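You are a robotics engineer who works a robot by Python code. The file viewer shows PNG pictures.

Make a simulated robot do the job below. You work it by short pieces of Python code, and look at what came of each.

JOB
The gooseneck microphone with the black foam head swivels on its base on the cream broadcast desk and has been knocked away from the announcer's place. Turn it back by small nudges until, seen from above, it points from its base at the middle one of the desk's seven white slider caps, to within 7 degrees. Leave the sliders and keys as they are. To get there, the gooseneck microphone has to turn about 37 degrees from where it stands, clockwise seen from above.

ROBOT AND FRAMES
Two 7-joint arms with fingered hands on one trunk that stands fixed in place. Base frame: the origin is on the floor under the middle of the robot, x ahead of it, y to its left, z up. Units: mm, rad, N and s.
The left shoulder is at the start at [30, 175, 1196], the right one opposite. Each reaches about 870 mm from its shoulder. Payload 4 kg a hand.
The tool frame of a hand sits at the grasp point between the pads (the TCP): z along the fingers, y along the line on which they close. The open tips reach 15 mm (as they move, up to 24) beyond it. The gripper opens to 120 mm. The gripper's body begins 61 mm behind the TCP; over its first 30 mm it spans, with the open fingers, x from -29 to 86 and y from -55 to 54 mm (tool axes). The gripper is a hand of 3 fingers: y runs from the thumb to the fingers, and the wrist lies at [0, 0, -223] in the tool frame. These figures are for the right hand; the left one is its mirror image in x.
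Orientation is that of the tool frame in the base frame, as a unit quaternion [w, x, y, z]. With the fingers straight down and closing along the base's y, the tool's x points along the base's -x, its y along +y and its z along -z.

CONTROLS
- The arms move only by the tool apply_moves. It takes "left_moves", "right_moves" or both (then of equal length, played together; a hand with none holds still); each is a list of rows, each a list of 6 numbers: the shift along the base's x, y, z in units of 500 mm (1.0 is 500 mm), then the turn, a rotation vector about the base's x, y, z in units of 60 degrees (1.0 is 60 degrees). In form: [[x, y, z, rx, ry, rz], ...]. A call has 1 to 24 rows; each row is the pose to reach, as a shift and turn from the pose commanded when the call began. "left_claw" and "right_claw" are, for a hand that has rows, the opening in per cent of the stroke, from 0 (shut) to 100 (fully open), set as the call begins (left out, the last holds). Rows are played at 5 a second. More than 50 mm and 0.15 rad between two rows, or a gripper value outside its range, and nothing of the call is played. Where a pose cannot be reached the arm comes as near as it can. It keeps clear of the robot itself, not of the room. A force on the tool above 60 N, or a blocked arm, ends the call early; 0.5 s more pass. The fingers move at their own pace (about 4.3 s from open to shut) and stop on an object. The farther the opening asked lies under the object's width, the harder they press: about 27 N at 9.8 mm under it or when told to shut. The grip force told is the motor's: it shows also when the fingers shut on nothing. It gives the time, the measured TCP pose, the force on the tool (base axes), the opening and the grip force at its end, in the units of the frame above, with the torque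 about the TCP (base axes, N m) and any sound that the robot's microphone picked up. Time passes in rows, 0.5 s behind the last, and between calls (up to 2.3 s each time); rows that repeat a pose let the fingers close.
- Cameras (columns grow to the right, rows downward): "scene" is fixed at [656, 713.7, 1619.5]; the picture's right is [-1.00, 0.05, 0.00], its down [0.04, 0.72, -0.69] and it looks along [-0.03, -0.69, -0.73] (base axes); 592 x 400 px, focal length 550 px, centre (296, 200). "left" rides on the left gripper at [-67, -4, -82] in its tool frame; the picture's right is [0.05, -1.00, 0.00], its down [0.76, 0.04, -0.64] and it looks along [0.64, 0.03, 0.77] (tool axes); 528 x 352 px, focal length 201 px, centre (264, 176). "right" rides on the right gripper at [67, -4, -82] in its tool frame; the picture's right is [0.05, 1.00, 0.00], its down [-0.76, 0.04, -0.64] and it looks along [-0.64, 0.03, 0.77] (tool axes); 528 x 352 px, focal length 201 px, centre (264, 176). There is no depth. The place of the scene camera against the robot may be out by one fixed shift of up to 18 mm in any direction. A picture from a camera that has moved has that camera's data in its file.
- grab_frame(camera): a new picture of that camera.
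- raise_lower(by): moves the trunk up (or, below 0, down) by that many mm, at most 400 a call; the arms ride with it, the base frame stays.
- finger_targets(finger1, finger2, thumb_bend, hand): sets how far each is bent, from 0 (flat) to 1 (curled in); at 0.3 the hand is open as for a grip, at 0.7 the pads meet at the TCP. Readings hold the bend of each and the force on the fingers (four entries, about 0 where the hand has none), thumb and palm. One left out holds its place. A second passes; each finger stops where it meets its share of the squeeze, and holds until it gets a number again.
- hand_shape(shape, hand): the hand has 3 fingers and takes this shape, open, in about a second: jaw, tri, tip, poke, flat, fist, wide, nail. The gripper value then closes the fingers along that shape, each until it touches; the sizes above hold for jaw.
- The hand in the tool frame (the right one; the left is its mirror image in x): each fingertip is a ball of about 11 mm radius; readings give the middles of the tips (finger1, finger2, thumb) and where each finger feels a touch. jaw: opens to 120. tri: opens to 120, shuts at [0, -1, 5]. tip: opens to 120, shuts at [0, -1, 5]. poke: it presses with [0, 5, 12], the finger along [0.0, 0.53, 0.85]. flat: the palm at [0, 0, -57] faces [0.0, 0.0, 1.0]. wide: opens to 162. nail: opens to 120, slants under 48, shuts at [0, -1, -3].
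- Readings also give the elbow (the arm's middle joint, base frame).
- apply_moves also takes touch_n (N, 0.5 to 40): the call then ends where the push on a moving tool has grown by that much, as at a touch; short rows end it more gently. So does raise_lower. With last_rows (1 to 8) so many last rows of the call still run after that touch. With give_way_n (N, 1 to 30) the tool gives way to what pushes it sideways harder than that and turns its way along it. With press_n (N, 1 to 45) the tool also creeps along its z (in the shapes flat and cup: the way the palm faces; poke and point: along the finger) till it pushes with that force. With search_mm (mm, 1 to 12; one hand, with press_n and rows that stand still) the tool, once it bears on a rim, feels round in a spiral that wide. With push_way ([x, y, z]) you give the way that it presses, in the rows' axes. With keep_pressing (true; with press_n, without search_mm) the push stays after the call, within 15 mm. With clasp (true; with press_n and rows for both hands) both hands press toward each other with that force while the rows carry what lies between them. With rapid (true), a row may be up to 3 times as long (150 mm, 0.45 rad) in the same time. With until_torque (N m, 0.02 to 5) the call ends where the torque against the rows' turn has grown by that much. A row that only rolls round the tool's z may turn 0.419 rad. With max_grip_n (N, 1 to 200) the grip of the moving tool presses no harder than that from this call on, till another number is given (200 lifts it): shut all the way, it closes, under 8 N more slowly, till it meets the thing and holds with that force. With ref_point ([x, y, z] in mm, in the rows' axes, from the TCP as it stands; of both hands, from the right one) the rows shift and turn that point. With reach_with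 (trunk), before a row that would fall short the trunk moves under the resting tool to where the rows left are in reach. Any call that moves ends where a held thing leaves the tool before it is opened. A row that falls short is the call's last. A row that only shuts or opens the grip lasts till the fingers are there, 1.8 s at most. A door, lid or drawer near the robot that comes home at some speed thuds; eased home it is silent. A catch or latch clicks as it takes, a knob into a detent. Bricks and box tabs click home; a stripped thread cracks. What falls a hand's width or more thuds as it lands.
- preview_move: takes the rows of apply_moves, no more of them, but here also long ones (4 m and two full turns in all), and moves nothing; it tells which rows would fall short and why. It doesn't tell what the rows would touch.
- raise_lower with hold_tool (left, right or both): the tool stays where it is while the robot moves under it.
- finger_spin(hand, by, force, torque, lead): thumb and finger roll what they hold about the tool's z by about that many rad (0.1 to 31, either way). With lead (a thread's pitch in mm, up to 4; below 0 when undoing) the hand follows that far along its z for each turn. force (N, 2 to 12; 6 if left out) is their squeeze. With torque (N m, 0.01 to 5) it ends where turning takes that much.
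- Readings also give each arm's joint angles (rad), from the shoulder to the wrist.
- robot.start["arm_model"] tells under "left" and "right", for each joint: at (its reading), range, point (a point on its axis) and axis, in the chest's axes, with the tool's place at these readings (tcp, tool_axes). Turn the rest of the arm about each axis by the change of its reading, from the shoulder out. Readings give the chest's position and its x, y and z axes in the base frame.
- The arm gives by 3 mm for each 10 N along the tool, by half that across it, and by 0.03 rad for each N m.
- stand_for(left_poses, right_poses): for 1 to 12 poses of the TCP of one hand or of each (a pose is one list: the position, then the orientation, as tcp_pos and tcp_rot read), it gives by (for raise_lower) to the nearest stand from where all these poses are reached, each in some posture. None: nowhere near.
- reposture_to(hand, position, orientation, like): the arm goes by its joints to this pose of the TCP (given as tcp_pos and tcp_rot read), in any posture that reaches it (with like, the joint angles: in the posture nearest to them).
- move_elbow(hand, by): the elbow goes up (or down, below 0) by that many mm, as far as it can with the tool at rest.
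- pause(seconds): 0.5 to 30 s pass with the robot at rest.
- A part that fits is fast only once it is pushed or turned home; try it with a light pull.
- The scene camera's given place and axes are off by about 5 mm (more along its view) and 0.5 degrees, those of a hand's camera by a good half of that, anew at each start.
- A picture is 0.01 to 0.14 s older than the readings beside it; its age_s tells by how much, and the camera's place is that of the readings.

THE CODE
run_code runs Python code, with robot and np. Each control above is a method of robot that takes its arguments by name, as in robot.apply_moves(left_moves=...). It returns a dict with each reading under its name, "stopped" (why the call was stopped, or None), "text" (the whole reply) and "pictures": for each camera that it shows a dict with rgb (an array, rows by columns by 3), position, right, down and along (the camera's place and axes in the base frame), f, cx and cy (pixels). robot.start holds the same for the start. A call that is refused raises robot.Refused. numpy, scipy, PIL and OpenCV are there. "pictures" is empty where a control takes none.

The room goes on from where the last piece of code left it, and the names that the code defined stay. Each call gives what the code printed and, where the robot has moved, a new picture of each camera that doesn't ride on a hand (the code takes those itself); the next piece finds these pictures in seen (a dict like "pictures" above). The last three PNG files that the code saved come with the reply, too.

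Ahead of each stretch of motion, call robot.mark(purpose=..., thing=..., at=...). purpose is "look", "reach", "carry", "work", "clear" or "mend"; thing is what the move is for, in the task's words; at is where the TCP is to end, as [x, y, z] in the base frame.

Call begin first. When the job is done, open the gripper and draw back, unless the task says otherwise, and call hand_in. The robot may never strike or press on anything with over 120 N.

Request:
begin()

```text
The code runs in /workdir/runs/start0.
time_s: 0.0
left_tcp_pos: [469.3, 420.5, 1191.7]
left_tcp_rot: [0.001, 0.0, 1.0, 0.001]
left_contact_force: [0.1, -0.7, 0.3]
left_torque: [0.01, 0.0, 0.02]
left_gripper_width: 119.9
left_gripper_force: 0.0
left_shape: jaw
left_bend: [0.3, 0.3, 0.3]
left_finger forces: [0.0, 0.0, 0.0, 0.0, 0.1, 0.0]
left_fingertips: [[-15.3, 70.7, 4.7], [14.8, 70.8, 5.4], [-0.1, -72.0, 3.1]]
left_joint angles: [0.15, 0.384, -0.272, 1.337, -0.229, 1.302, 1.222]
left_elbow: [184.5, 307.3, 1459.3]
right_tcp_pos: [516.7, -35.5, 1168.9]
right_tcp_rot: [0.0, 0.0, 1.0, 0.0]
right_contact_force: [0.5, -0.1, 0.5]
right_torque: [0.02, 0.02, 0.0]
right_gripper_width: 119.7
right_gripper_force: 0.1
right_shape: jaw
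right_bend: [0.3, 0.3, 0.3]
right_finger forces: [0.0, 0.0, 0.1, 0.0, 0.0, 0.0]
right_fingertips: [[15.2, 70.3, 5.3], [-15.4, 70.1, 4.8], [0.1, -72.0, 2.5]]
right_joint angles: [-0.188, 0.681, 0.319, 1.374, -0.532, 1.318, -0.925]
right_elbow: [257.7, -204.6, 1439.8]
trunk travel left (down, up): [-258.0, 282.0]
chest position: [0.8, -0.3, 1197.1]
chest axes: [[1.0, 0.0, -0.0004], [0.0, 1.0, 0.0], [0.0004, 0.0, 1.0]]
at 0 s; pictures: scene
```

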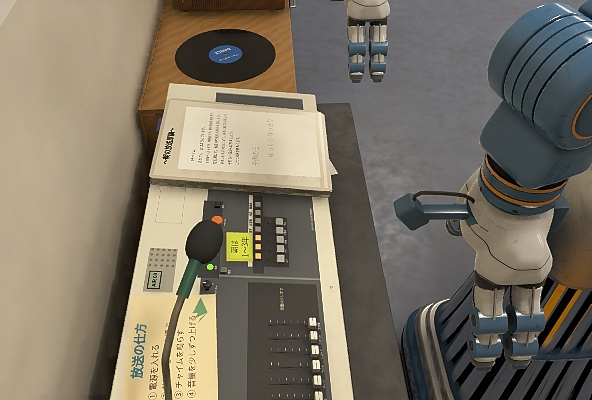

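```python
from PIL import Image
def save(p,name,s=2):
    im=Image.fromarray(np.asarray(p['rgb']).astype('uint8')); im=im.resize((im.width*s,im.height*s),Image.LANCZOS); im.save(name)
P={}
for c in ['scene','left','right']:
    r=robot.grab_frame(camera=c); p=r['pictures'][c]; P[c]=p
    print(c,{k:v for k,v in p.items() if k!='rgb'})
    save(p,c+'0.png')
print(robot.start.keys())
print(robot.start['arm_model'])
```

```text
scene {'position': array([ 656. ,  713.7, 1619.5]), 'right': array([-0.9987,  0.0507,  0.    ]), 'down': array([ 0.0368,  0.7249, -0.6879]), 'along': array([-0.0349, -0.687 , -0.7258]), 'f': 549.5, 'cx': 296.0, 'cy': 200.0, 'age_s': 0.072}
left {'position': array([ 536.4,  415.6, 1273.8]), 'right': array([-5.410e-02, -9.985e-01,  8.000e-04]), 'down': array([-0.7638,  0.0419,  0.644 ]), 'along': array([-0.6431,  0.0342, -0.7651]), 'f': 201.4, 'cx': 264.0, 'cy': 176.0, 'age_s': 0.047}
right {'position': array([ 448.4,  -39.6, 1250.7]), 'right': array([-0.0519,  0.9987,  0.0013]), 'down': array([0.7643, 0.039 , 0.6437]), 'along': array([ 0.6428,  0.0345, -0.7653]), 'f': 201.4, 'cx': 264.0, 'cy': 176.0, 'age_s': 0.038}
dict_keys(['stopped', 'text', 'time_s', 'left_tcp_pos', 'left_tcp_rot', 'left_contact_force', 'left_torque', 'left_gripper_width', 'left_gripper_force', 'left_shape', 'left_bend', 'left_finger forces', 'left_fingertips', 'left_joint angles', 'left_elbow', 'right_tcp_pos', 'right_tcp_rot', 'right_contact_force', 'right_torque', 'right_gripper_width', 'right_gripper_force', 'right_shape', 'right_bend', 'right_finger forces', 'right_fingertips', 'right_joint angles', 'right_elbow', 'trunk travel left (down, up)', 'chest position', 'chest axes', 'pictures', 'arm_model'])
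{'left': {'at': [0.14992, 0.38432, -0.2721, 1.33605, -0.22934, 1.30236, 1.22103], 'range': [[-2.25147, 2.25147], [-1.46608, 2.05949], [-2.56563, 2.56563], [0.03491, 2.56563], [-2.86234, 2.86234], [-2.00713, 2.00713], [-3.00197, 3.00197]], 'point': [[29.6, 120.1, -150.1], [29.5, 175.0, 0.2], [66.5, 211.9, 85.3], [183.1, 307.3, 266.6], [278.1, 350.6, 274.4], [467.4, 419.6, 219.1], [467.4, 419.6, 149.1]], 'axis': [[-0.0004, 0.3429, 0.9394], [-0.1492, 0.9288, -0.3391], [-0.3704, -0.3705, -0.8518], [-0.3902, 0.8943, -0.2193], [-0.906, -0.3304, 0.2647], [-0.3426, 0.9395, -0.0001], [-0.0005, -0.0001, 1.0]], 'slides': [False, False, False, False, False, False, False], 'tcp': [467.5, 419.7, -3.5], 'tool_axes': [[-1.0, 0.0001, -0.0005], [0.0001, 1.0, 0.0001], [0.0005, 0.0001, -1.0]]}, 'right': {'at': [-0.18762, 0.68138, 0.32009, 1.3741, -0.5318, 1.31737, -0.92485], 'range': [[-2.25147, 2.25147], [-1.46608, 2.05949], [-2.56563, 2.56563], [0.03491, 2.56563], [-2.86234, 2.86234], [-2.00713, 2.00713], [-3.00197, 3.00197]], 'point': [[29.6, -120.2, -150.1], [29.5, -175.1, 0.2], [91.3, -190.6, 77.1], [259.3, -204.5, 241.8], [352.5, -157.1, 247.3], [514.2, -35.5, 195.1], [514.3, -35.5, 125.1]], 'axis': [[0.0004, 0.3429, -0.9394], [-0.1867, 0.9229, 0.3368], [0.6186, -0.1559, 0.7701], [-0.4174, 0.7651, 0.4902], [0.7738, 0.5822, -0.2498], [-0.6014, 0.7989, -0.0009], [0.0013, -0.0002, -1.0]], 'slides': [False, False, False, False, False, False, False], 'tcp': [514.5, -35.6, -27.5], 'tool_axes': [[-1.0, 0.0006, -0.0013], [0.0006, 1.0, -0.0002], [0.0013, -0.0002, -1.0]]}}
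at 0 s; pictures: scene0.png, left0.png, right0.png
```

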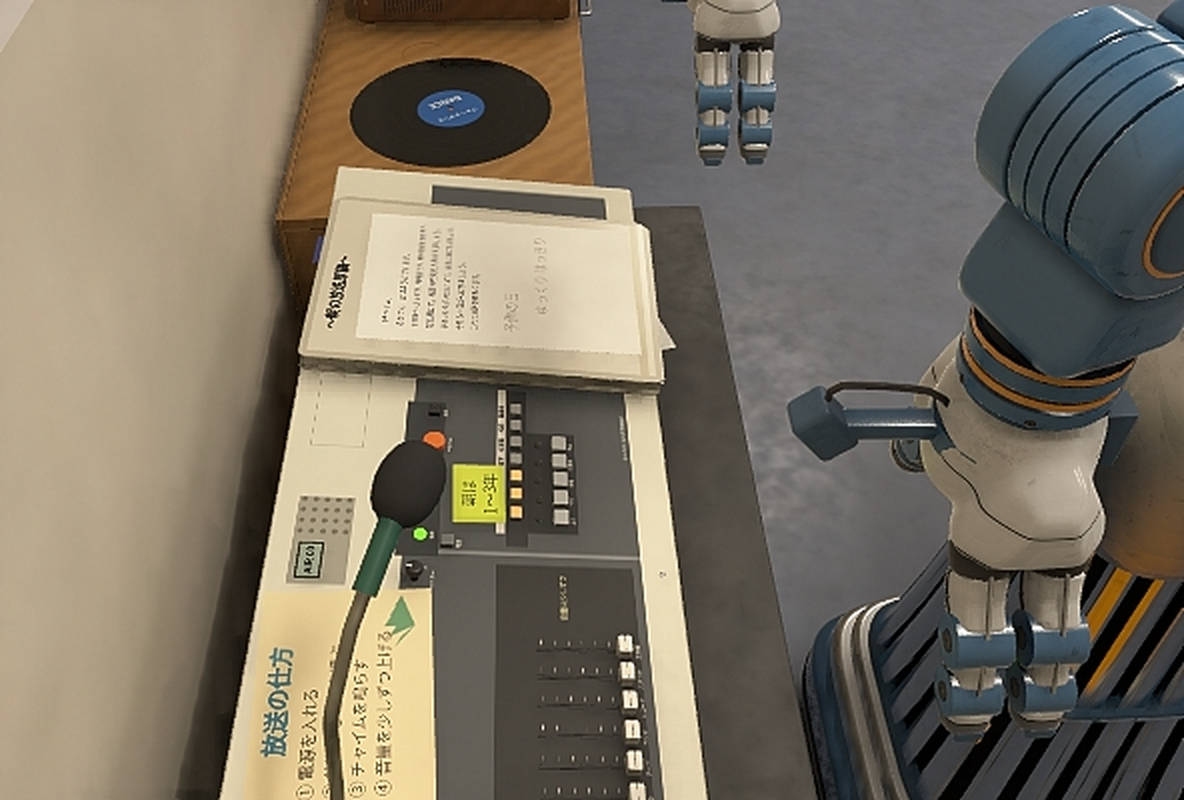

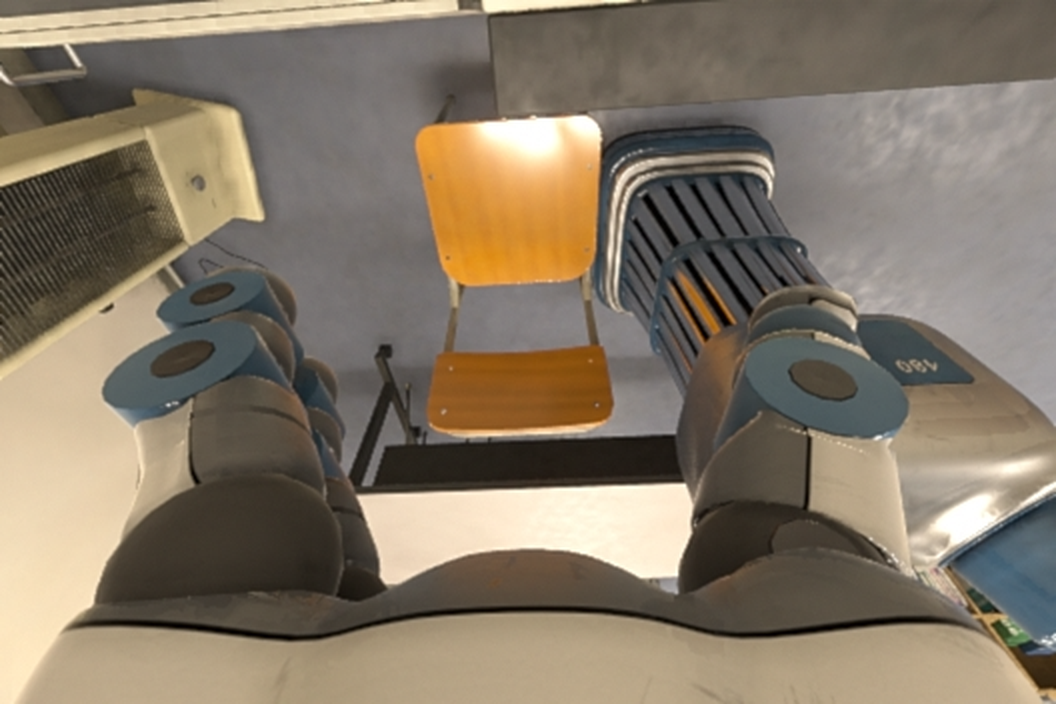

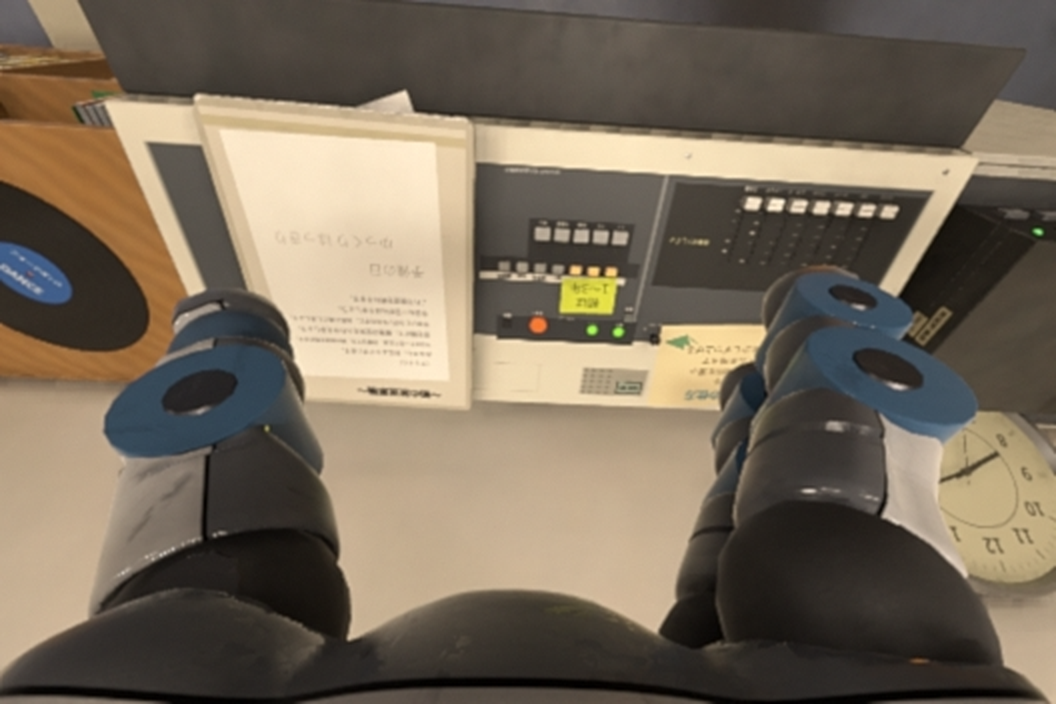

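```python
def ray(p,u,v):
    d=p['along']+p['right']*(u-p['cx'])/p['f']+p['down']*(v-p['cy'])/p['f']
    return np.array(p['position'],float), d/np.linalg.norm(d)
def tri(*obs):
    A=np.zeros((3,3));b=np.zeros(3);R=[]
    for p,u,v in obs:
        o,d=ray(p,u,v);M=np.eye(3)-np.outer(d,d);A+=M;b+=M@o;R.append((o,M))
    x=np.linalg.solve(A,b)
    return x.round(1),[round(float(np.linalg.norm(M@(x-o))),1) for o,M in R]
def proj(p,x):
    d=np.array(x,float)-p['position'];z=d@p['along']
    return np.array([p['cx']+p['f']*(d@p['right'])/z,p['cy']+p['f']*(d@p['down'])/z])
def onz(p,u,v,z):
    o,d=ray(p,u,v);return (o+d*(z-o[2])/d[2]).round(1)
def crop(p,box,name,s=6):
    im=Image.fromarray(np.asarray(p['rgb']).astype('uint8')).crop(box); im.resize((im.width*s,im.height*s),Image.BICUBIC).save(name)
S=P['scene'];R=P['right']
print('orange',tri((S,217,220),(R,269,162.5)))
print('green',tri((S,210,267),(R,309.5,165.5)))
print('s1',tri((S,312.5,322),(R,376,102)))
print('s4',tri((S,316.5,365),(R,411,104)))
print('corner',tri((S,316,95),(R,53,50)))
print('screw',tri((S,331,287),(R,344.5,78)))
crop(S,(130,190,370,400),'a.png',5)
crop(R,(300,60,528,230),'b.png',5)
for z in (900,950,1000,1050,1100,1150): print(z,onz(S,204,241,z),proj(R,onz(S,204,241,z)))
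```

```text
orange (array([774.3,  -8.9, 806.1]), [1.1, 1.1])
green (array([781.2, 104.2, 804. ]), [1.9, 1.9])
s1 (array([601.4, 222. , 795. ]), [1.4, 1.4])
s4 (array([600.9, 301.9, 797.2]), [1.3, 1.3])
corner (array([ 541.7, -476.5,  759.3]), [1.6, 1.6])
screw (array([560.3, 141.4, 778.6]), [2.4, 2.4])
900 [781.  119.9 900. ] [322.46590741 190.3221915 ]
950 [772.3 161.1 950. ] [346.88345078 203.96444948]
1000 [ 763.7  202.4 1000. ] [376.47410105 220.51375631]
1050 [ 755.   243.7 1050. ] [413.04927037 240.92172297]
1100 [ 746.3  284.9 1100. ] [459.32356893 266.77416724]
1150 [ 737.6  326.2 1150. ] [519.91900017 300.58982093]
at 0 s; pictures: a.png, b.png
```

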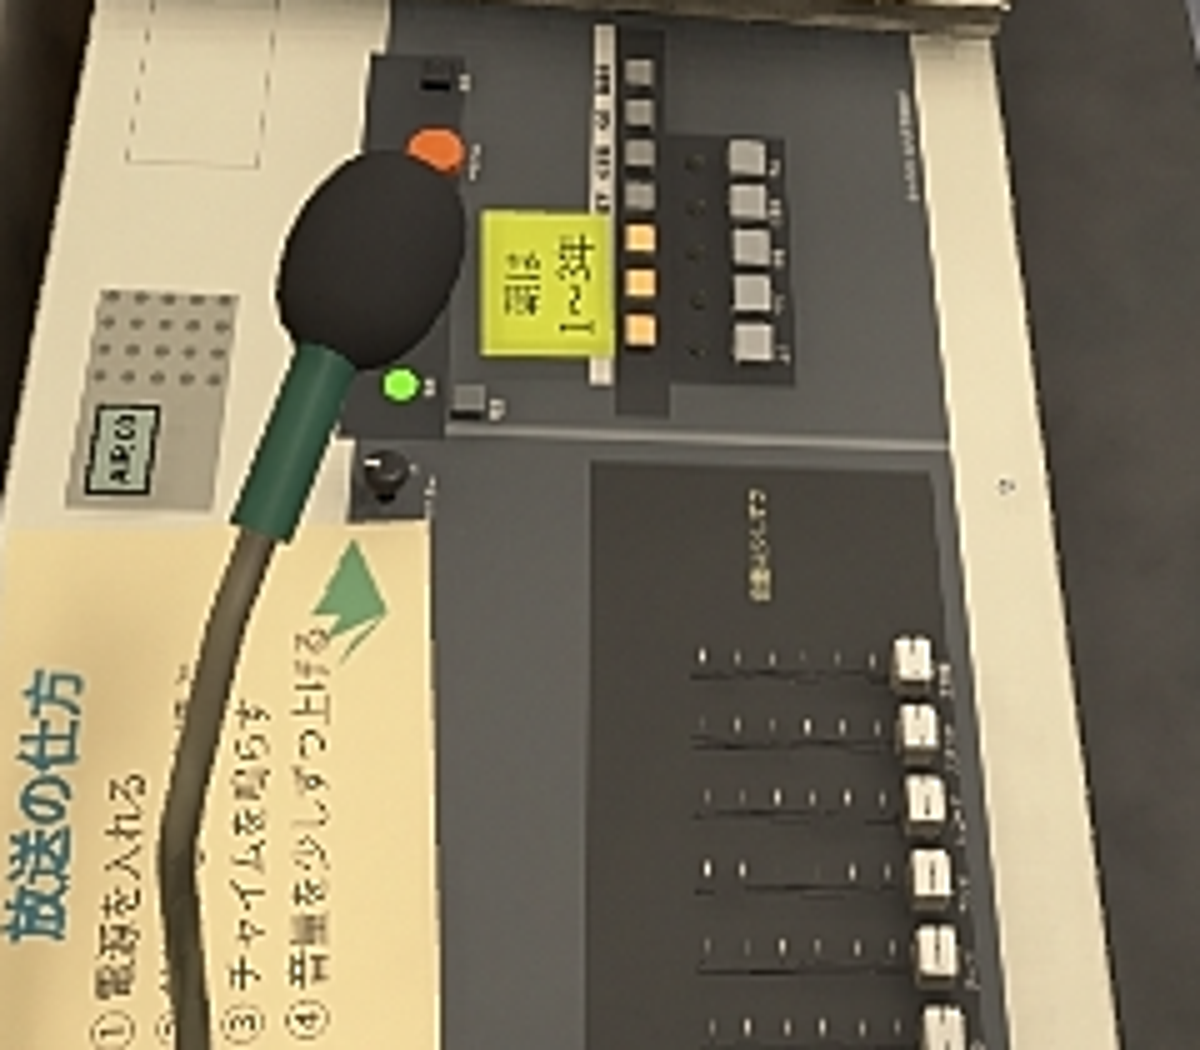

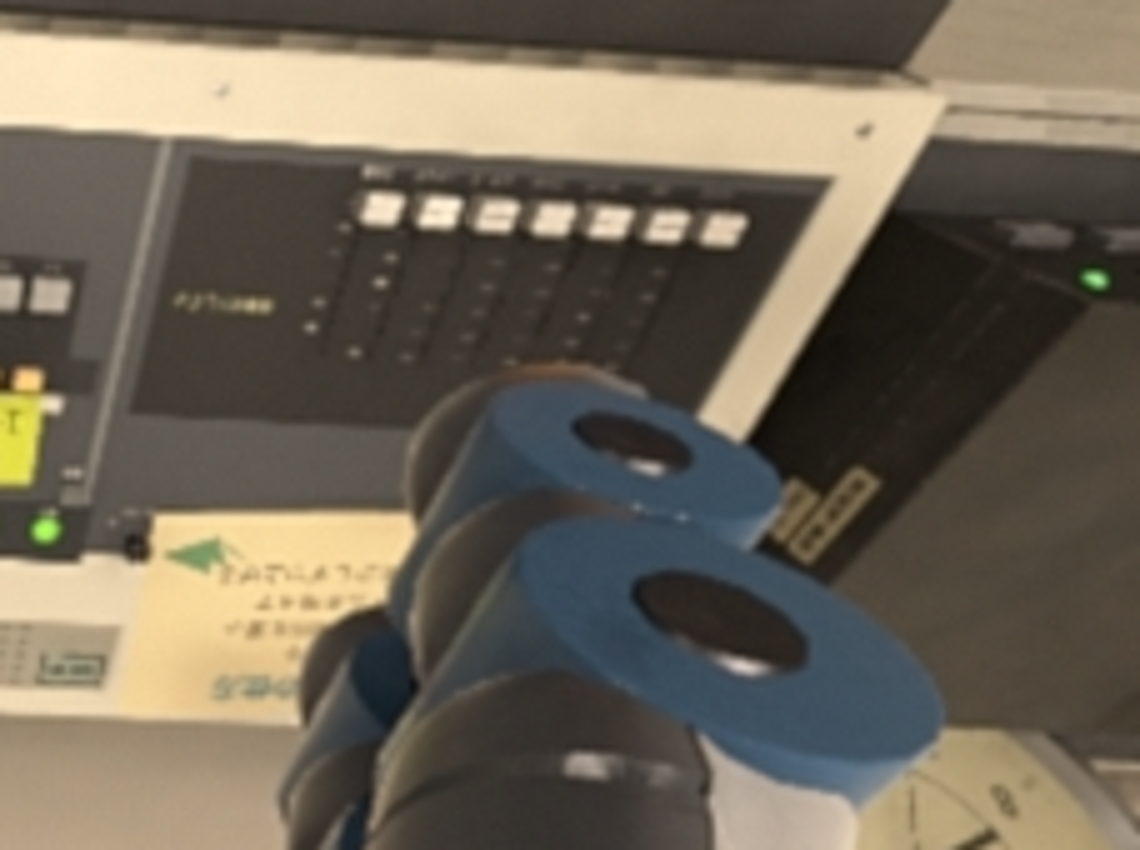

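```python
from scipy.spatial.transform import Rotation as Rot
def q2R(q): return Rot.from_quat([q[1],q[2],q[3],q[0]])
def R2q(R): q=R.as_quat(); return [q[3],q[0],q[1],q[2]]
R0=q2R([0,0,1,0])
def ori(pitch,yaw): return Rot.from_euler('z',yaw,degrees=True)*Rot.from_euler('y',-pitch,degrees=True)*R0
cur={'p':np.array(robot.start['left_tcp_pos'],float),'R':q2R(robot.start['left_tcp_rot'])}
def rows_to(p,R,n):
    dp=np.array(p,float)-cur['p'];rv=(R*cur['R'].inv()).as_rotvec()
    out=[]
    for i in range(1,n+1):
        t=i/n;s=0.5*t+0.5*(3*t*t-2*t**3)
        out.append([*(dp*s/500),*(rv*s/np.radians(60))])
    return [[float(a) for a in r] for r in out]
def show(r):
    print({k:r[k] for k in r if k in('stopped','time_s','left_tcp_pos','left_tcp_rot','left_contact_force','left_torque','left_finger forces','left_fingertips','left_elbow','left_joint angles','chest position')})
p1=[645,290,1185];R1=ori(50,22)
rows=rows_to(p1,R1,10)
pv=robot.preview_move(left_moves=rows);print(pv['text'])
print(robot.stand_for(left_poses=[[750,270,1050,*R2q(ori(50,30))],[640,360,1050,*R2q(ori(50,25))]])['text'])
```

```text
every row is in reach
left fingertips at the last pose, as now bent (base frame): [[630.0, 360.0, 1194.0], [612.0, 353.0, 1171.0], [673.0, 223.0, 1184.0]]
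by: 0.0
at 0 s; pictures: scene
```

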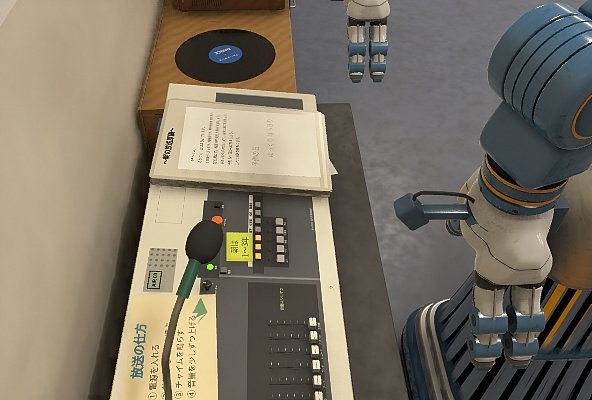

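```python
robot.mark(purpose='reach',thing='gooseneck microphone',at=p1)
r=robot.apply_moves(left_moves=rows);show(r)
cur={'p':np.array(p1,float),'R':R1}
L1=robot.grab_frame(camera='left')['pictures']['left'];save(L1,'l1.png',3)
print({k:v for k,v in L1.items() if k!='rgb'})
```

```text
{'stopped': None, 'time_s': 2.6, 'left_tcp_pos': [643.6, 289.2, 1186.0], 'left_tcp_rot': [0.415, -0.172, 0.89, 0.079], 'left_contact_force': [-0.1, 0.2, -0.3], 'left_torque': [0.0, 0.0, -0.02], 'left_finger forces': [0.1, 0.0, 0.0, 0.0, 0.1, 0.0], 'left_fingertips': [[-15.3, 70.7, 4.7], [14.8, 70.8, 5.4], [-0.1, -72.0, 3.1]], 'left_joint angles': [-0.609, 0.604, -0.864, 1.702, -0.778, 0.162, 2.573], 'left_elbow': [215.3, 175.9, 1474.2], 'chest position': [0.6, -0.0, 1197.1]}
{'position': array([ 627.7,  279.4, 1290.1]), 'right': array([ 0.3366, -0.9407, -0.0418]), 'down': array([-0.9297, -0.3248, -0.1735]), 'along': array([ 0.1496,  0.0972, -0.9839]), 'f': 201.4, 'cx': 264.0, 'cy': 176.0, 'age_s': 0.022}
at 3 s; pictures: scene, l1.png
```

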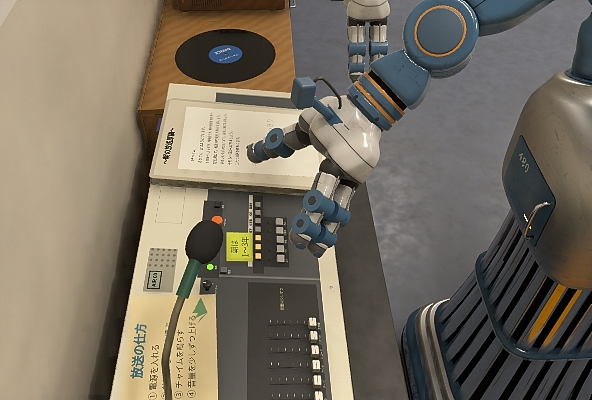

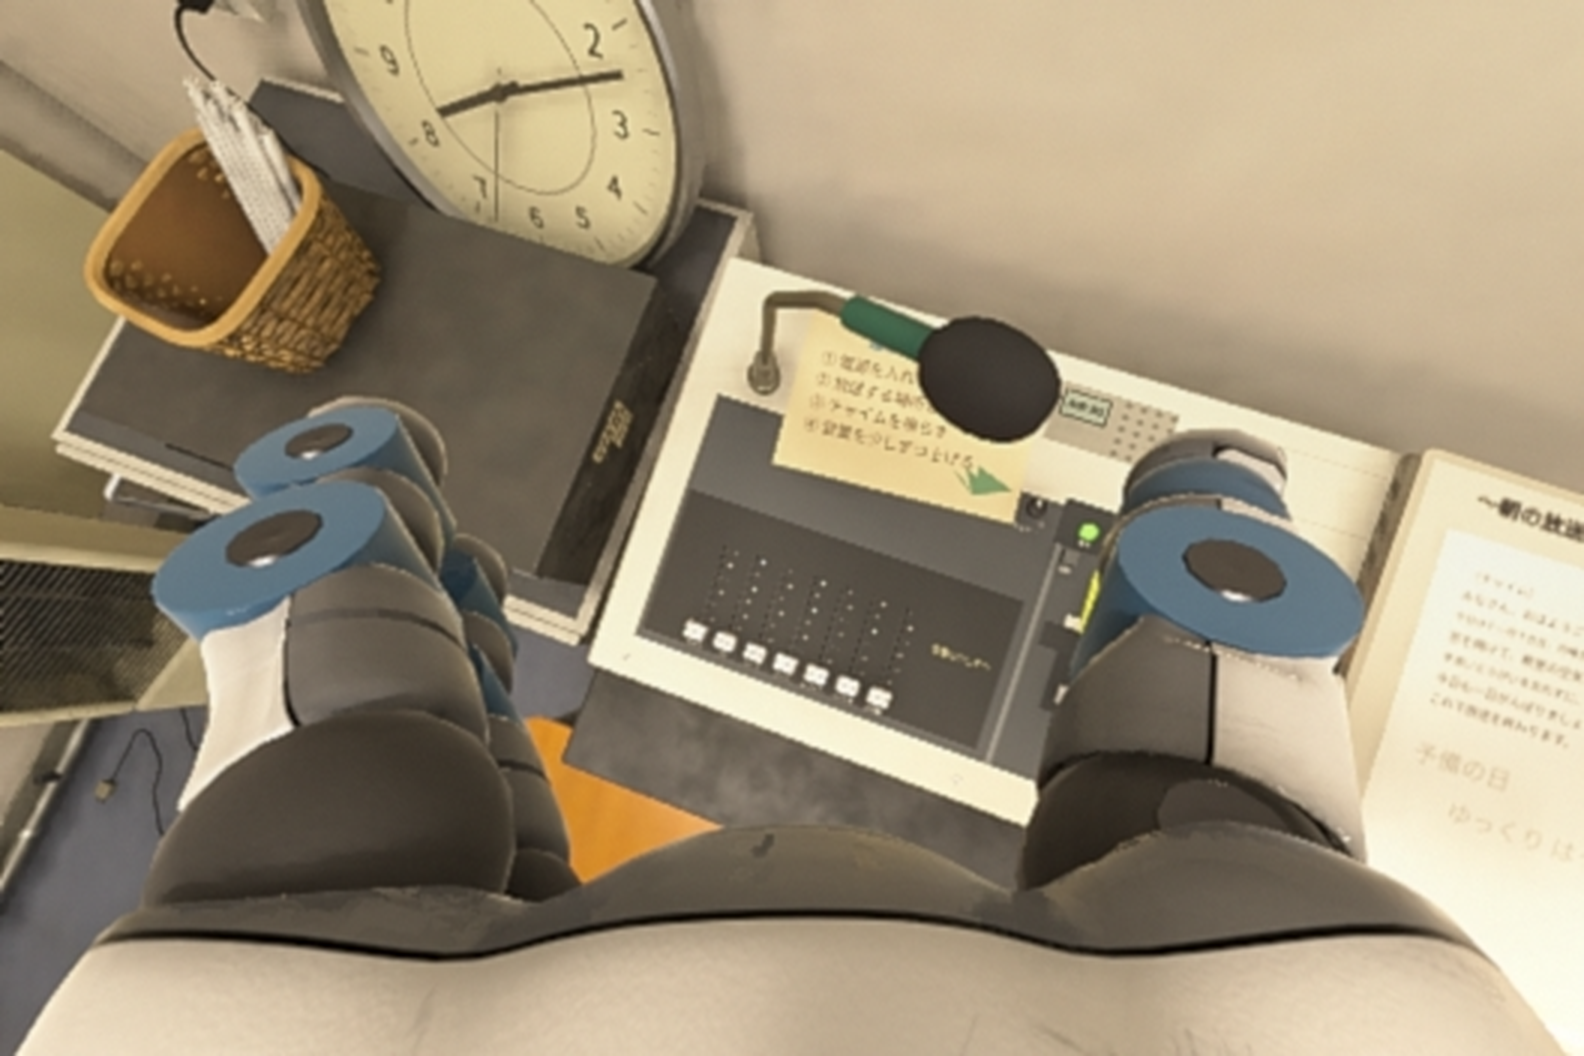

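```python
print('head',tri((S,204.3,241.8),(L1,989/3,378/3)))
print('collar rear',tri((S,130+261/5,190+530/5),(L1,846/3,311/3)))
print('collar front',tri((S,130+326/5,190+356/5),(L1,927/3,345/3)))
print('s4',tri((S,316.3,365),(R,410.8,103.6),(L1,785/3,662/3)))
print('s1',tri((S,312.5,322),(R,376.4,101.8),(L1,879/3,697/3)))
print('green',tri((S,210,267),(R,309.5,165.5),(L1,1089/3,531/3)))
print('arrow',tri((S,130+353/5,190+540/5),(R,300+165/5,60+555/5),(L1,1016/3,490/3)))
print('AIRCO',tri((S,130+122/5,190+450/5),(R,300+72/5,60+665/5),(L1,1086/3,407/3)))
for z in (800,810,820,830): print(onz(L1,763/3,378/3,z))
crop(L1,(230,80,370,160),'a.png',10)
```

```text
head (array([ 753. ,  246.1, 1049.6]), [1.8, 1.8])
collar rear (array([ 777.9,  315.4, 1026. ]), [3.4, 3.4])
collar front (array([ 762.8,  274.5, 1044.5]), [2.7, 2.7])
s4 (array([599.8, 299.6, 796.6]), [2.9, 2.1, 3.1])
s1 (array([600. , 220.6, 796.4]), [3.2, 1.8, 3.1])
green (array([779.7, 103.5, 804.6]), [2.9, 1.5, 2.4])
arrow (array([791.7, 170.6, 809. ]), [3.3, 2.3, 4.2])
AIRCO (array([874.9, 135.5, 815.1]), [2.9, 1.5, 2.4])
[817.9 395.8 800. ]
[814.  393.4 810. ]
[810.1 391.1 820. ]
[806.2 388.7 830. ]
at 3 s; pictures: a.png
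```

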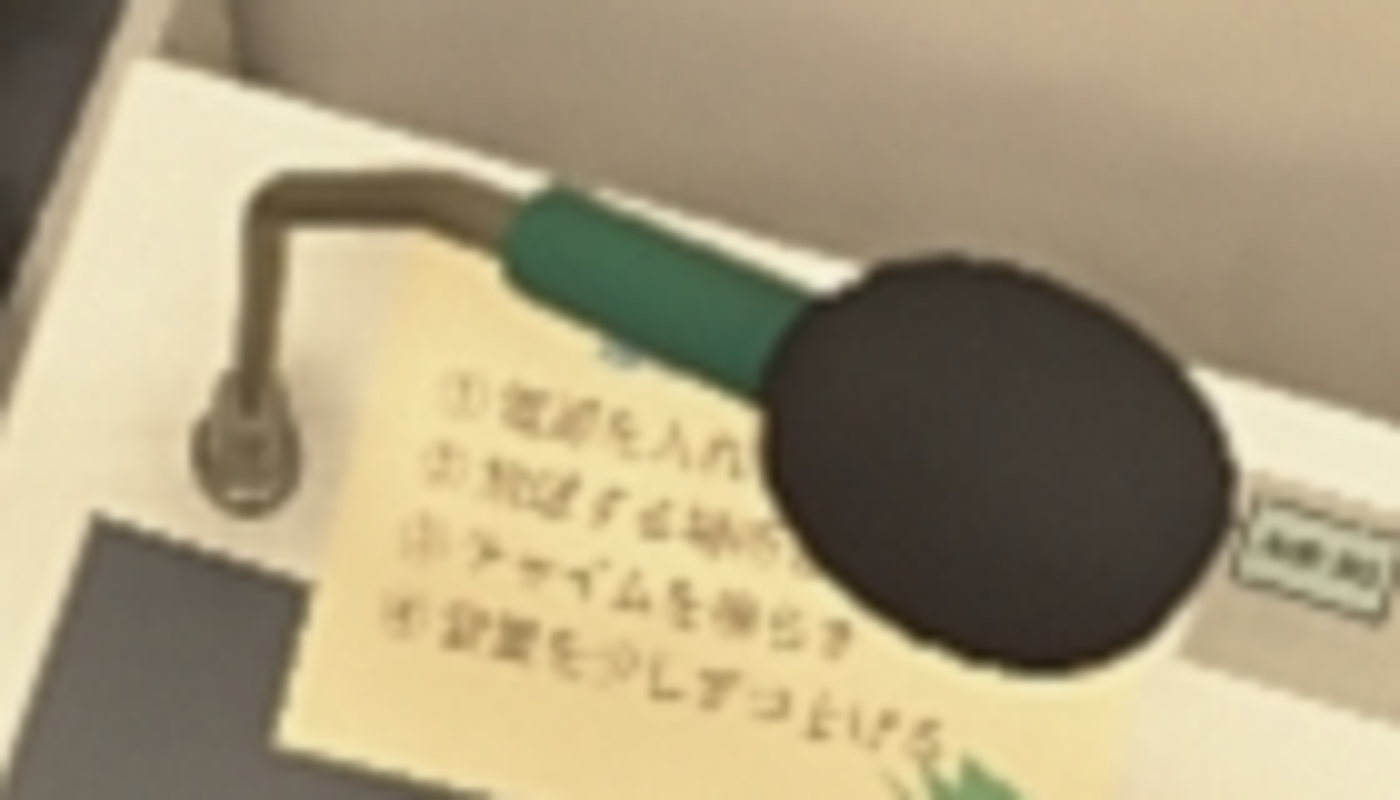

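```python
crop(L1,(180,130,380,280),'a.png',7)
crop(R,(230,60,500,215),'b.png',5)
crop(S,(110,240,360,400),'c.png',6)
```

```text
at 3 s; pictures: a.png, b.png, c.png
```

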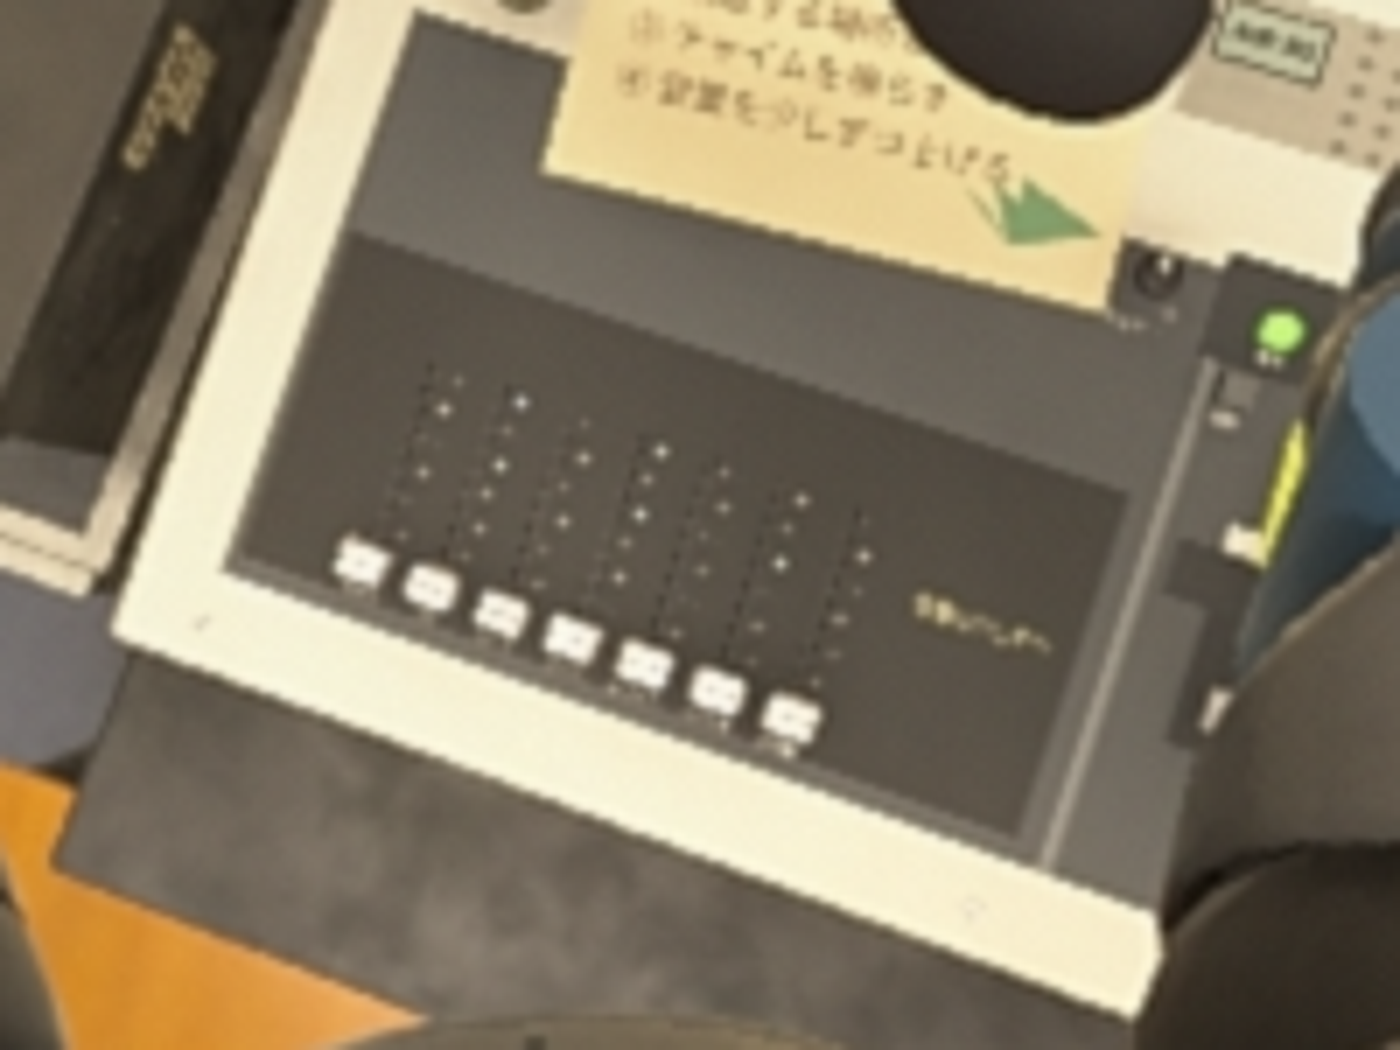

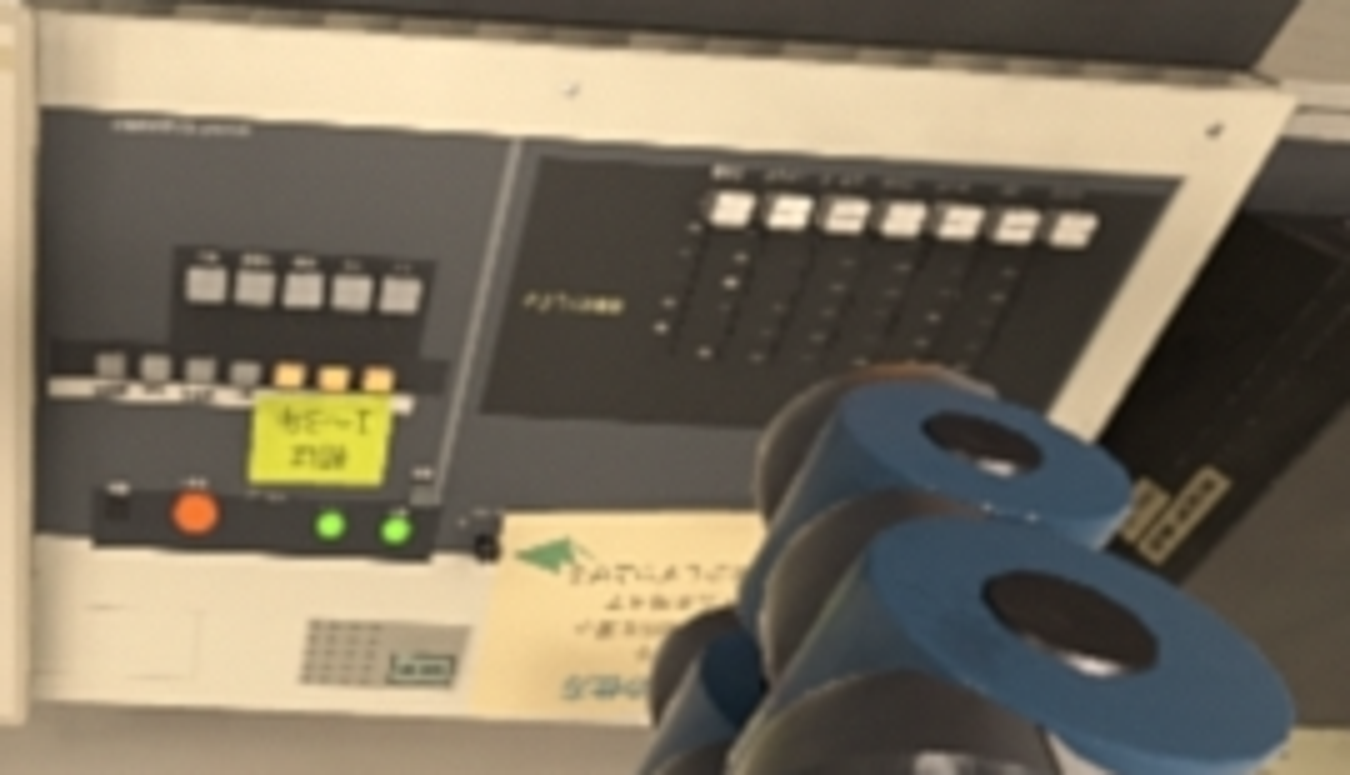

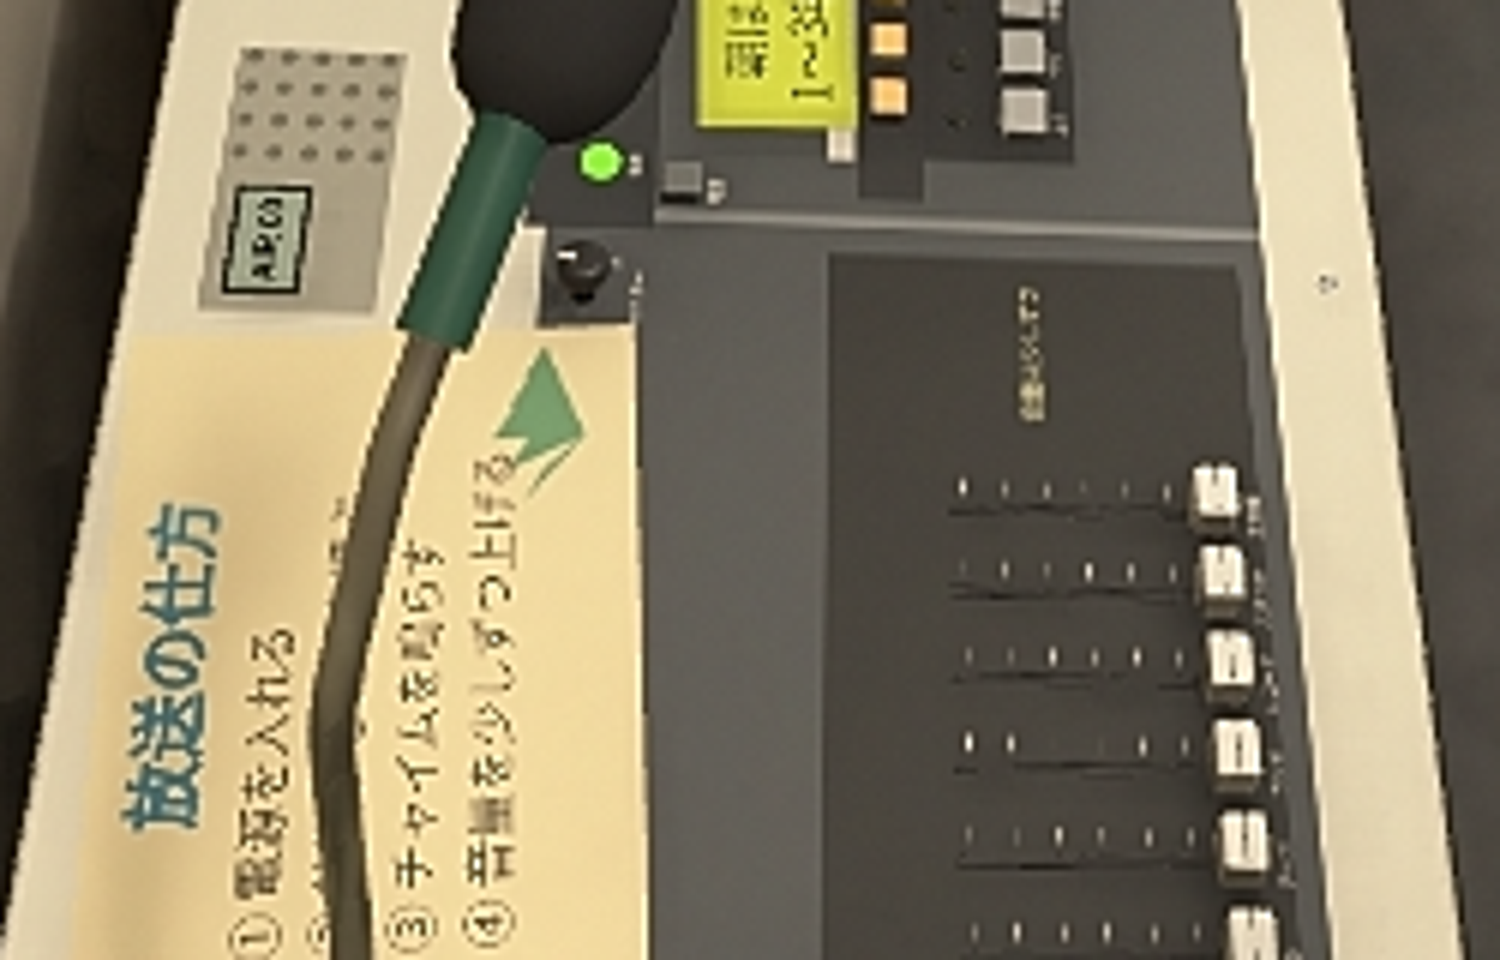

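```python
from scipy.optimize import least_squares
l=lambda u,v:('L1',180+u/7,130+v/7)
rr=lambda u,v:('R',230+u/5,60+v/5)
s=lambda u,v:('S',110+u/6,240+v/6)
OBS={
's1':[l(792,718),rr(732,208),s(1214,489)],
's2':[l(718,690),rr(790,211),s(1222,571)],
's3':[l(644,664),rr(847,214),s(1230,656)],
's4':[l(572,638),rr(904,217),s(1237,746)],
's5':[l(501,613),rr(960,220),s(1245,838)],
's7':[l(362,562),rr(1074,228)],
'green':[l(1281,331),rr(395,530),s(600,161)],
'arrow':[l(1104,237),rr(512,555),s(545,345)],
'papc':[l(1106,313),rr(505,515),s(634,325)],
'panc':[l(1128,492),rr(480,413),s(828,254)],
'panc2':[l(1018,837),rr(541,155),s(1236,265)],
'line':[l(1046,868),rr(516,139),s(1258,236)],
'screw':[l(972,909),rr(571,90),s(1328,284)],
'screw2':[l(203,622),rr(1214,130)],
'corner':[l(112,632),rr(1298,97)],
'panc3':[l(222,570),rr(1184,179)],
'airco':[l(1274,41),rr(422,667),s(267,240)],
'head':[('L1',230+1000/10,80+465/10),('S',130+371/5,190+260/5)],
'crear':[('L1',230+535/10,80+232/10),s(432,338)],
'orange':[rr(196,512),('S',130+436/5,190+150/5)],
'fcorner':[('S',316,95),('R',53,50)],
}
CAM={'S':(S,'s'),'R':(R,'r'),'L1':(L1,'l')}
def adj(p,d):
    M=np.array([p['right'],p['down'],p['along']]).T
    M2=M@Rot.from_rotvec(d[3:]).as_matrix()
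    q=dict(p);q['position']=p['position']+M@d[:3];q['right'],q['down'],q['along']=M2.T;return q
def bundle():
    names=list(OBS)
    X0=np.array([tri(*[(CAM[c][0],u,v) for c,u,v in OBS[n]])[0] for n in names])
    sig=np.array([9,9,11,.008,.008,.008]+[3,3,4,.005,.005,.005]*2)
    def cams(x):
        D={'s':x[0:6],'r':x[6:12],'l':x[12:18]}
        return {c:adj(p,D[k]) for c,(p,k) in CAM.items()},D
    def res(x):
        C,_=cams(x[:18]*sig);X=x[18:].reshape(-1,3);o=list(x[:18])
        for n,xx in zip(names,X):
            for c,u,v in OBS[n]: o+=list((proj(C[c],xx)-[u,v])/0.4)
        return np.array(o)
    so=least_squares(res,np.r_[np.zeros(18),X0.ravel()],loss='soft_l1',f_scale=2)
    C,D=cams(so.x[:18]*sig)
    print('rms',np.sqrt(np.mean(so.fun[18:]**2))*.4,{k:v.round(3) for k,v in D.items()})
    return C,D,dict(zip(names,so.x[18:].reshape(-1,3)))
C,D,X=bundle()
for n in X: print(n,X[n].round(1))
pl=np.array([X[n] for n in ['arrow','papc','panc','panc2','line','screw','screw2','corner','panc3','airco']])
co=np.linalg.lstsq(np.c_[pl[:,:2],np.ones(len(pl))],pl[:,2],rcond=None)[0];print(co,(np.c_[pl[:,:2],np.ones(len(pl))]@co-pl[:,2]).round(1))
ang=lambda a,b:np.degrees(np.arctan2(a[1]-b[1],a[0]-b[0]))%360
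for z in (805,810,815,820):
    B=onz(C['L1'],254.5,126,z);print(B,ang(X['head'],B),ang(X['crear'],B),ang(X['s4'],B))
```

```text
rms 0.12242064534273385 {'s': array([ 4.631e+00, -1.328e+00,  4.445e+00,  0.000e+00,  0.000e+00,
       -1.000e-03]), 'r': array([-9.220e-01, -1.590e-01,  2.553e+00,  2.000e-03,  1.000e-03,
       -2.000e-03]), 'l': array([-1.283e+00, -3.340e-01, -2.200e+00,  1.000e-03,  1.000e-03,
        4.000e-03])}
s1 [597.8 218.9 797.4]
s2 [597.7 245.2 797.8]
s3 [597.4 271.3 798. ]
s4 [597.4 297.6 797.9]
s5 [597.3 323.4 797.9]
s7 [597.4 375.1 799.8]
green [777.  101.8 806.1]
arrow [788.6 168.9 809.1]
papc [764.2 159.9 804.4]
panc [707.9 133.2 797.1]
panc2 [584.7 132.7 782.2]
line [578.  120.5 780.3]
screw [557.3 139.1 779.5]
screw2 [557.6 424.7 782.9]
corner [543.2 455.6 778.8]
panc3 [577.7 424.2 785.1]
airco [871.2 134.5 817.6]
head [ 748.5  247.5 1055.3]
crear [ 774.6  314.8 1030.8]
orange [769.   -9.  809.3]
fcorner [ 539.7 -465.1  770. ]
[1.25268782e-01 1.11458713e-02 7.07339859e+02] [-1.1  0.5  0.4 -0.2  0.8 -0.8 -1.   1.6 -0.7  0.3]
[817.6 395.1 805. ] 244.92633002411992 241.82602441948012 203.89264223873246
[815.7 393.9 810. ] 245.35755556444207 242.53802480034494 203.81396148095024
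[813.7 392.8 815. ] 245.84654221504627 243.36983226886696 203.76575607913108
[811.8 391.6 820. ] 246.2988975531082 244.1486441021563 203.68435915385285
at 3 s; pictures: none, as the robot has not moved
```

```python
B=np.array([813.7,392.8,815.]);H0=X['head'].copy();th0=ang(H0,B);rad=np.linalg.norm((H0-B)[:2])
dv=lambda a:np.array([np.cos(np.radians(a)),np.sin(np.radians(a)),0])
def head(th): h=B+rad*dv(th);h[2]=H0[2];return h
def Q(th):
    a=dv(th)*np.cos(.32)+np.array([0,0,np.sin(.32)]);return 24.5**2*np.eye(3)+(32**2-24.5**2)*np.outer(a,a)
def pose(th,yaw,gap=0):
    Rr=ori(50,yaw);n=-dv(yaw+90);q=Q(th);c=head(th)+q@n/np.sqrt(n@q@n)
    return c+n*(11+gap)-Rr.apply([0,-72,-1]),Rr
def rows_from(poses):
    return [[float(a) for a in [*((p-cur['p'])/500),*((Rr*cur['R'].inv()).as_rotvec()/np.radians(60))]] for p,Rr in poses]
p2,R2=pose(th0,45,12);print(p2,rad,th0)
ctrl=p2+np.array([-5,-22,95])
poses=[];n=12
for i in range(1,n+1):
    t=i/n;t=0.4*t+0.6*(3*t*t-2*t**3)
    poses.append(((1-t)**2*cur['p']+2*t*(1-t)*ctrl+t*t*p2,ori(50,22+23*(1-(1-t)**2))))
U=np.random.randn(3000,3);U/=np.linalg.norm(U,axis=1)[:,None]
from scipy.linalg import sqrtm
def clear(p,Rr,th):
    E=head(th)+U@np.real(sqrtm(Q(th)))
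    return [round(float(np.min(np.linalg.norm(E-(p+Rr.apply(c)),axis=1))-r_),1) for c,r_ in [([0,-72,3],11),([0,-70,-25],14),([0,-45,-55],15),([15,71,5],11),([0,0,-75],20)]]
for p,Rr in poses: print(p.round(),clear(p,Rr,th0))
rows=rows_from(poses)
print(robot.preview_move(left_moves=rows+rows_from([pose(th0-a,45-a/2) for a in (0,10,20,30,40)]))['text'])
```

```text
[ 728.90849494  261.13556979 1056.37588067] 159.2633921721895 245.84654221504627
[ 652.  286. 1182.] [104.8, 128.2, 158.6, 163.9, 184.2]
[ 662.  280. 1177.] [95.7, 118.5, 148.0, 152.8, 172.7]
[ 673.  273. 1170.] [85.2, 107.3, 135.4, 139.3, 159.0]
[ 684.  267. 1160.] [74.1, 95.2, 121.6, 124.3, 143.7]
[ 696.  261. 1149.] [62.8, 82.8, 107.0, 108.8, 127.4]
[ 705.  257. 1136.] [51.7, 70.2, 92.0, 93.6, 110.8]
[ 714.  255. 1121.] [41.0, 57.6, 76.8, 80.0, 94.1]
[ 720.  255. 1106.] [31.0, 45.3, 61.7, 69.2, 77.9]
[ 724.  255. 1091.] [22.6, 33.7, 47.3, 62.0, 62.9]
[ 727.  257. 1077.] [16.6, 23.9, 34.2, 58.7, 50.0]
[ 728.  259. 1065.] [13.3, 16.6, 23.7, 58.6, 40.1]
[ 729.  261. 1056.] [12.3, 12.2, 16.6, 59.9, 33.7]
every row is in reach
left fingertips at the last pose, as now bent (base frame): [[636.0, 426.0, 1063.0], [619.0, 418.0, 1040.0], [686.0, 292.0, 1053.0]]
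at 3 s; pictures: scene
```

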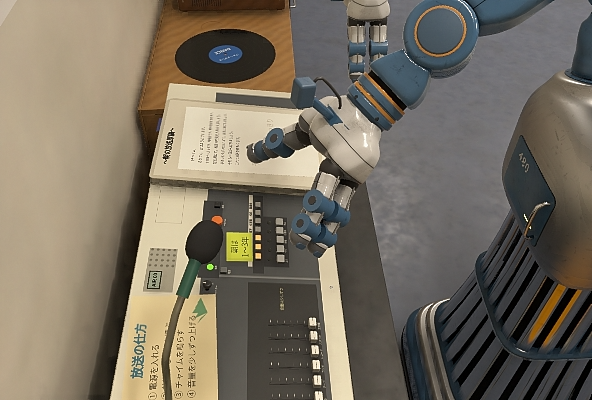

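```python
robot.mark(purpose='reach',thing='gooseneck microphone',at=[float(a) for a in p2])
r=robot.apply_moves(left_moves=rows);show(r)
cur={'p':p2,'R':R2}
L2=robot.grab_frame(camera='left')['pictures']['left'];save(L2,'l2.png',3)
S2=robot.grab_frame(camera='scene')['pictures']['scene'];crop(S2,(130,130,400,400),'a.png',4)
print(proj(adj(L2,D['l']),H0)*3,proj(adj(L2,D['l']),B)*3)
```

```text
{'stopped': None, 'time_s': 5.6, 'left_tcp_pos': [727.2, 259.7, 1057.3], 'left_tcp_rot': [0.391, -0.347, 0.837, 0.161], 'left_contact_force': [-0.5, -0.3, -0.1], 'left_torque': [-0.01, -0.03, -0.02], 'left_finger forces': [0.1, 0.0, 0.0, 0.0, 0.0, 0.0], 'left_fingertips': [[-15.3, 70.7, 4.7], [14.8, 70.8, 5.4], [-0.1, -72.0, 3.1]], 'left_joint angles': [-0.527, 1.285, -1.04, 1.145, -0.192, 0.452, 2.742], 'left_elbow': [326.7, 73.9, 1312.2], 'chest position': [0.7, -1.3, 1194.3]}
[923.09850691 482.98582072] [744.69170693 349.04813321]
at 6 s; pictures: scene, l2.png, a.png
```

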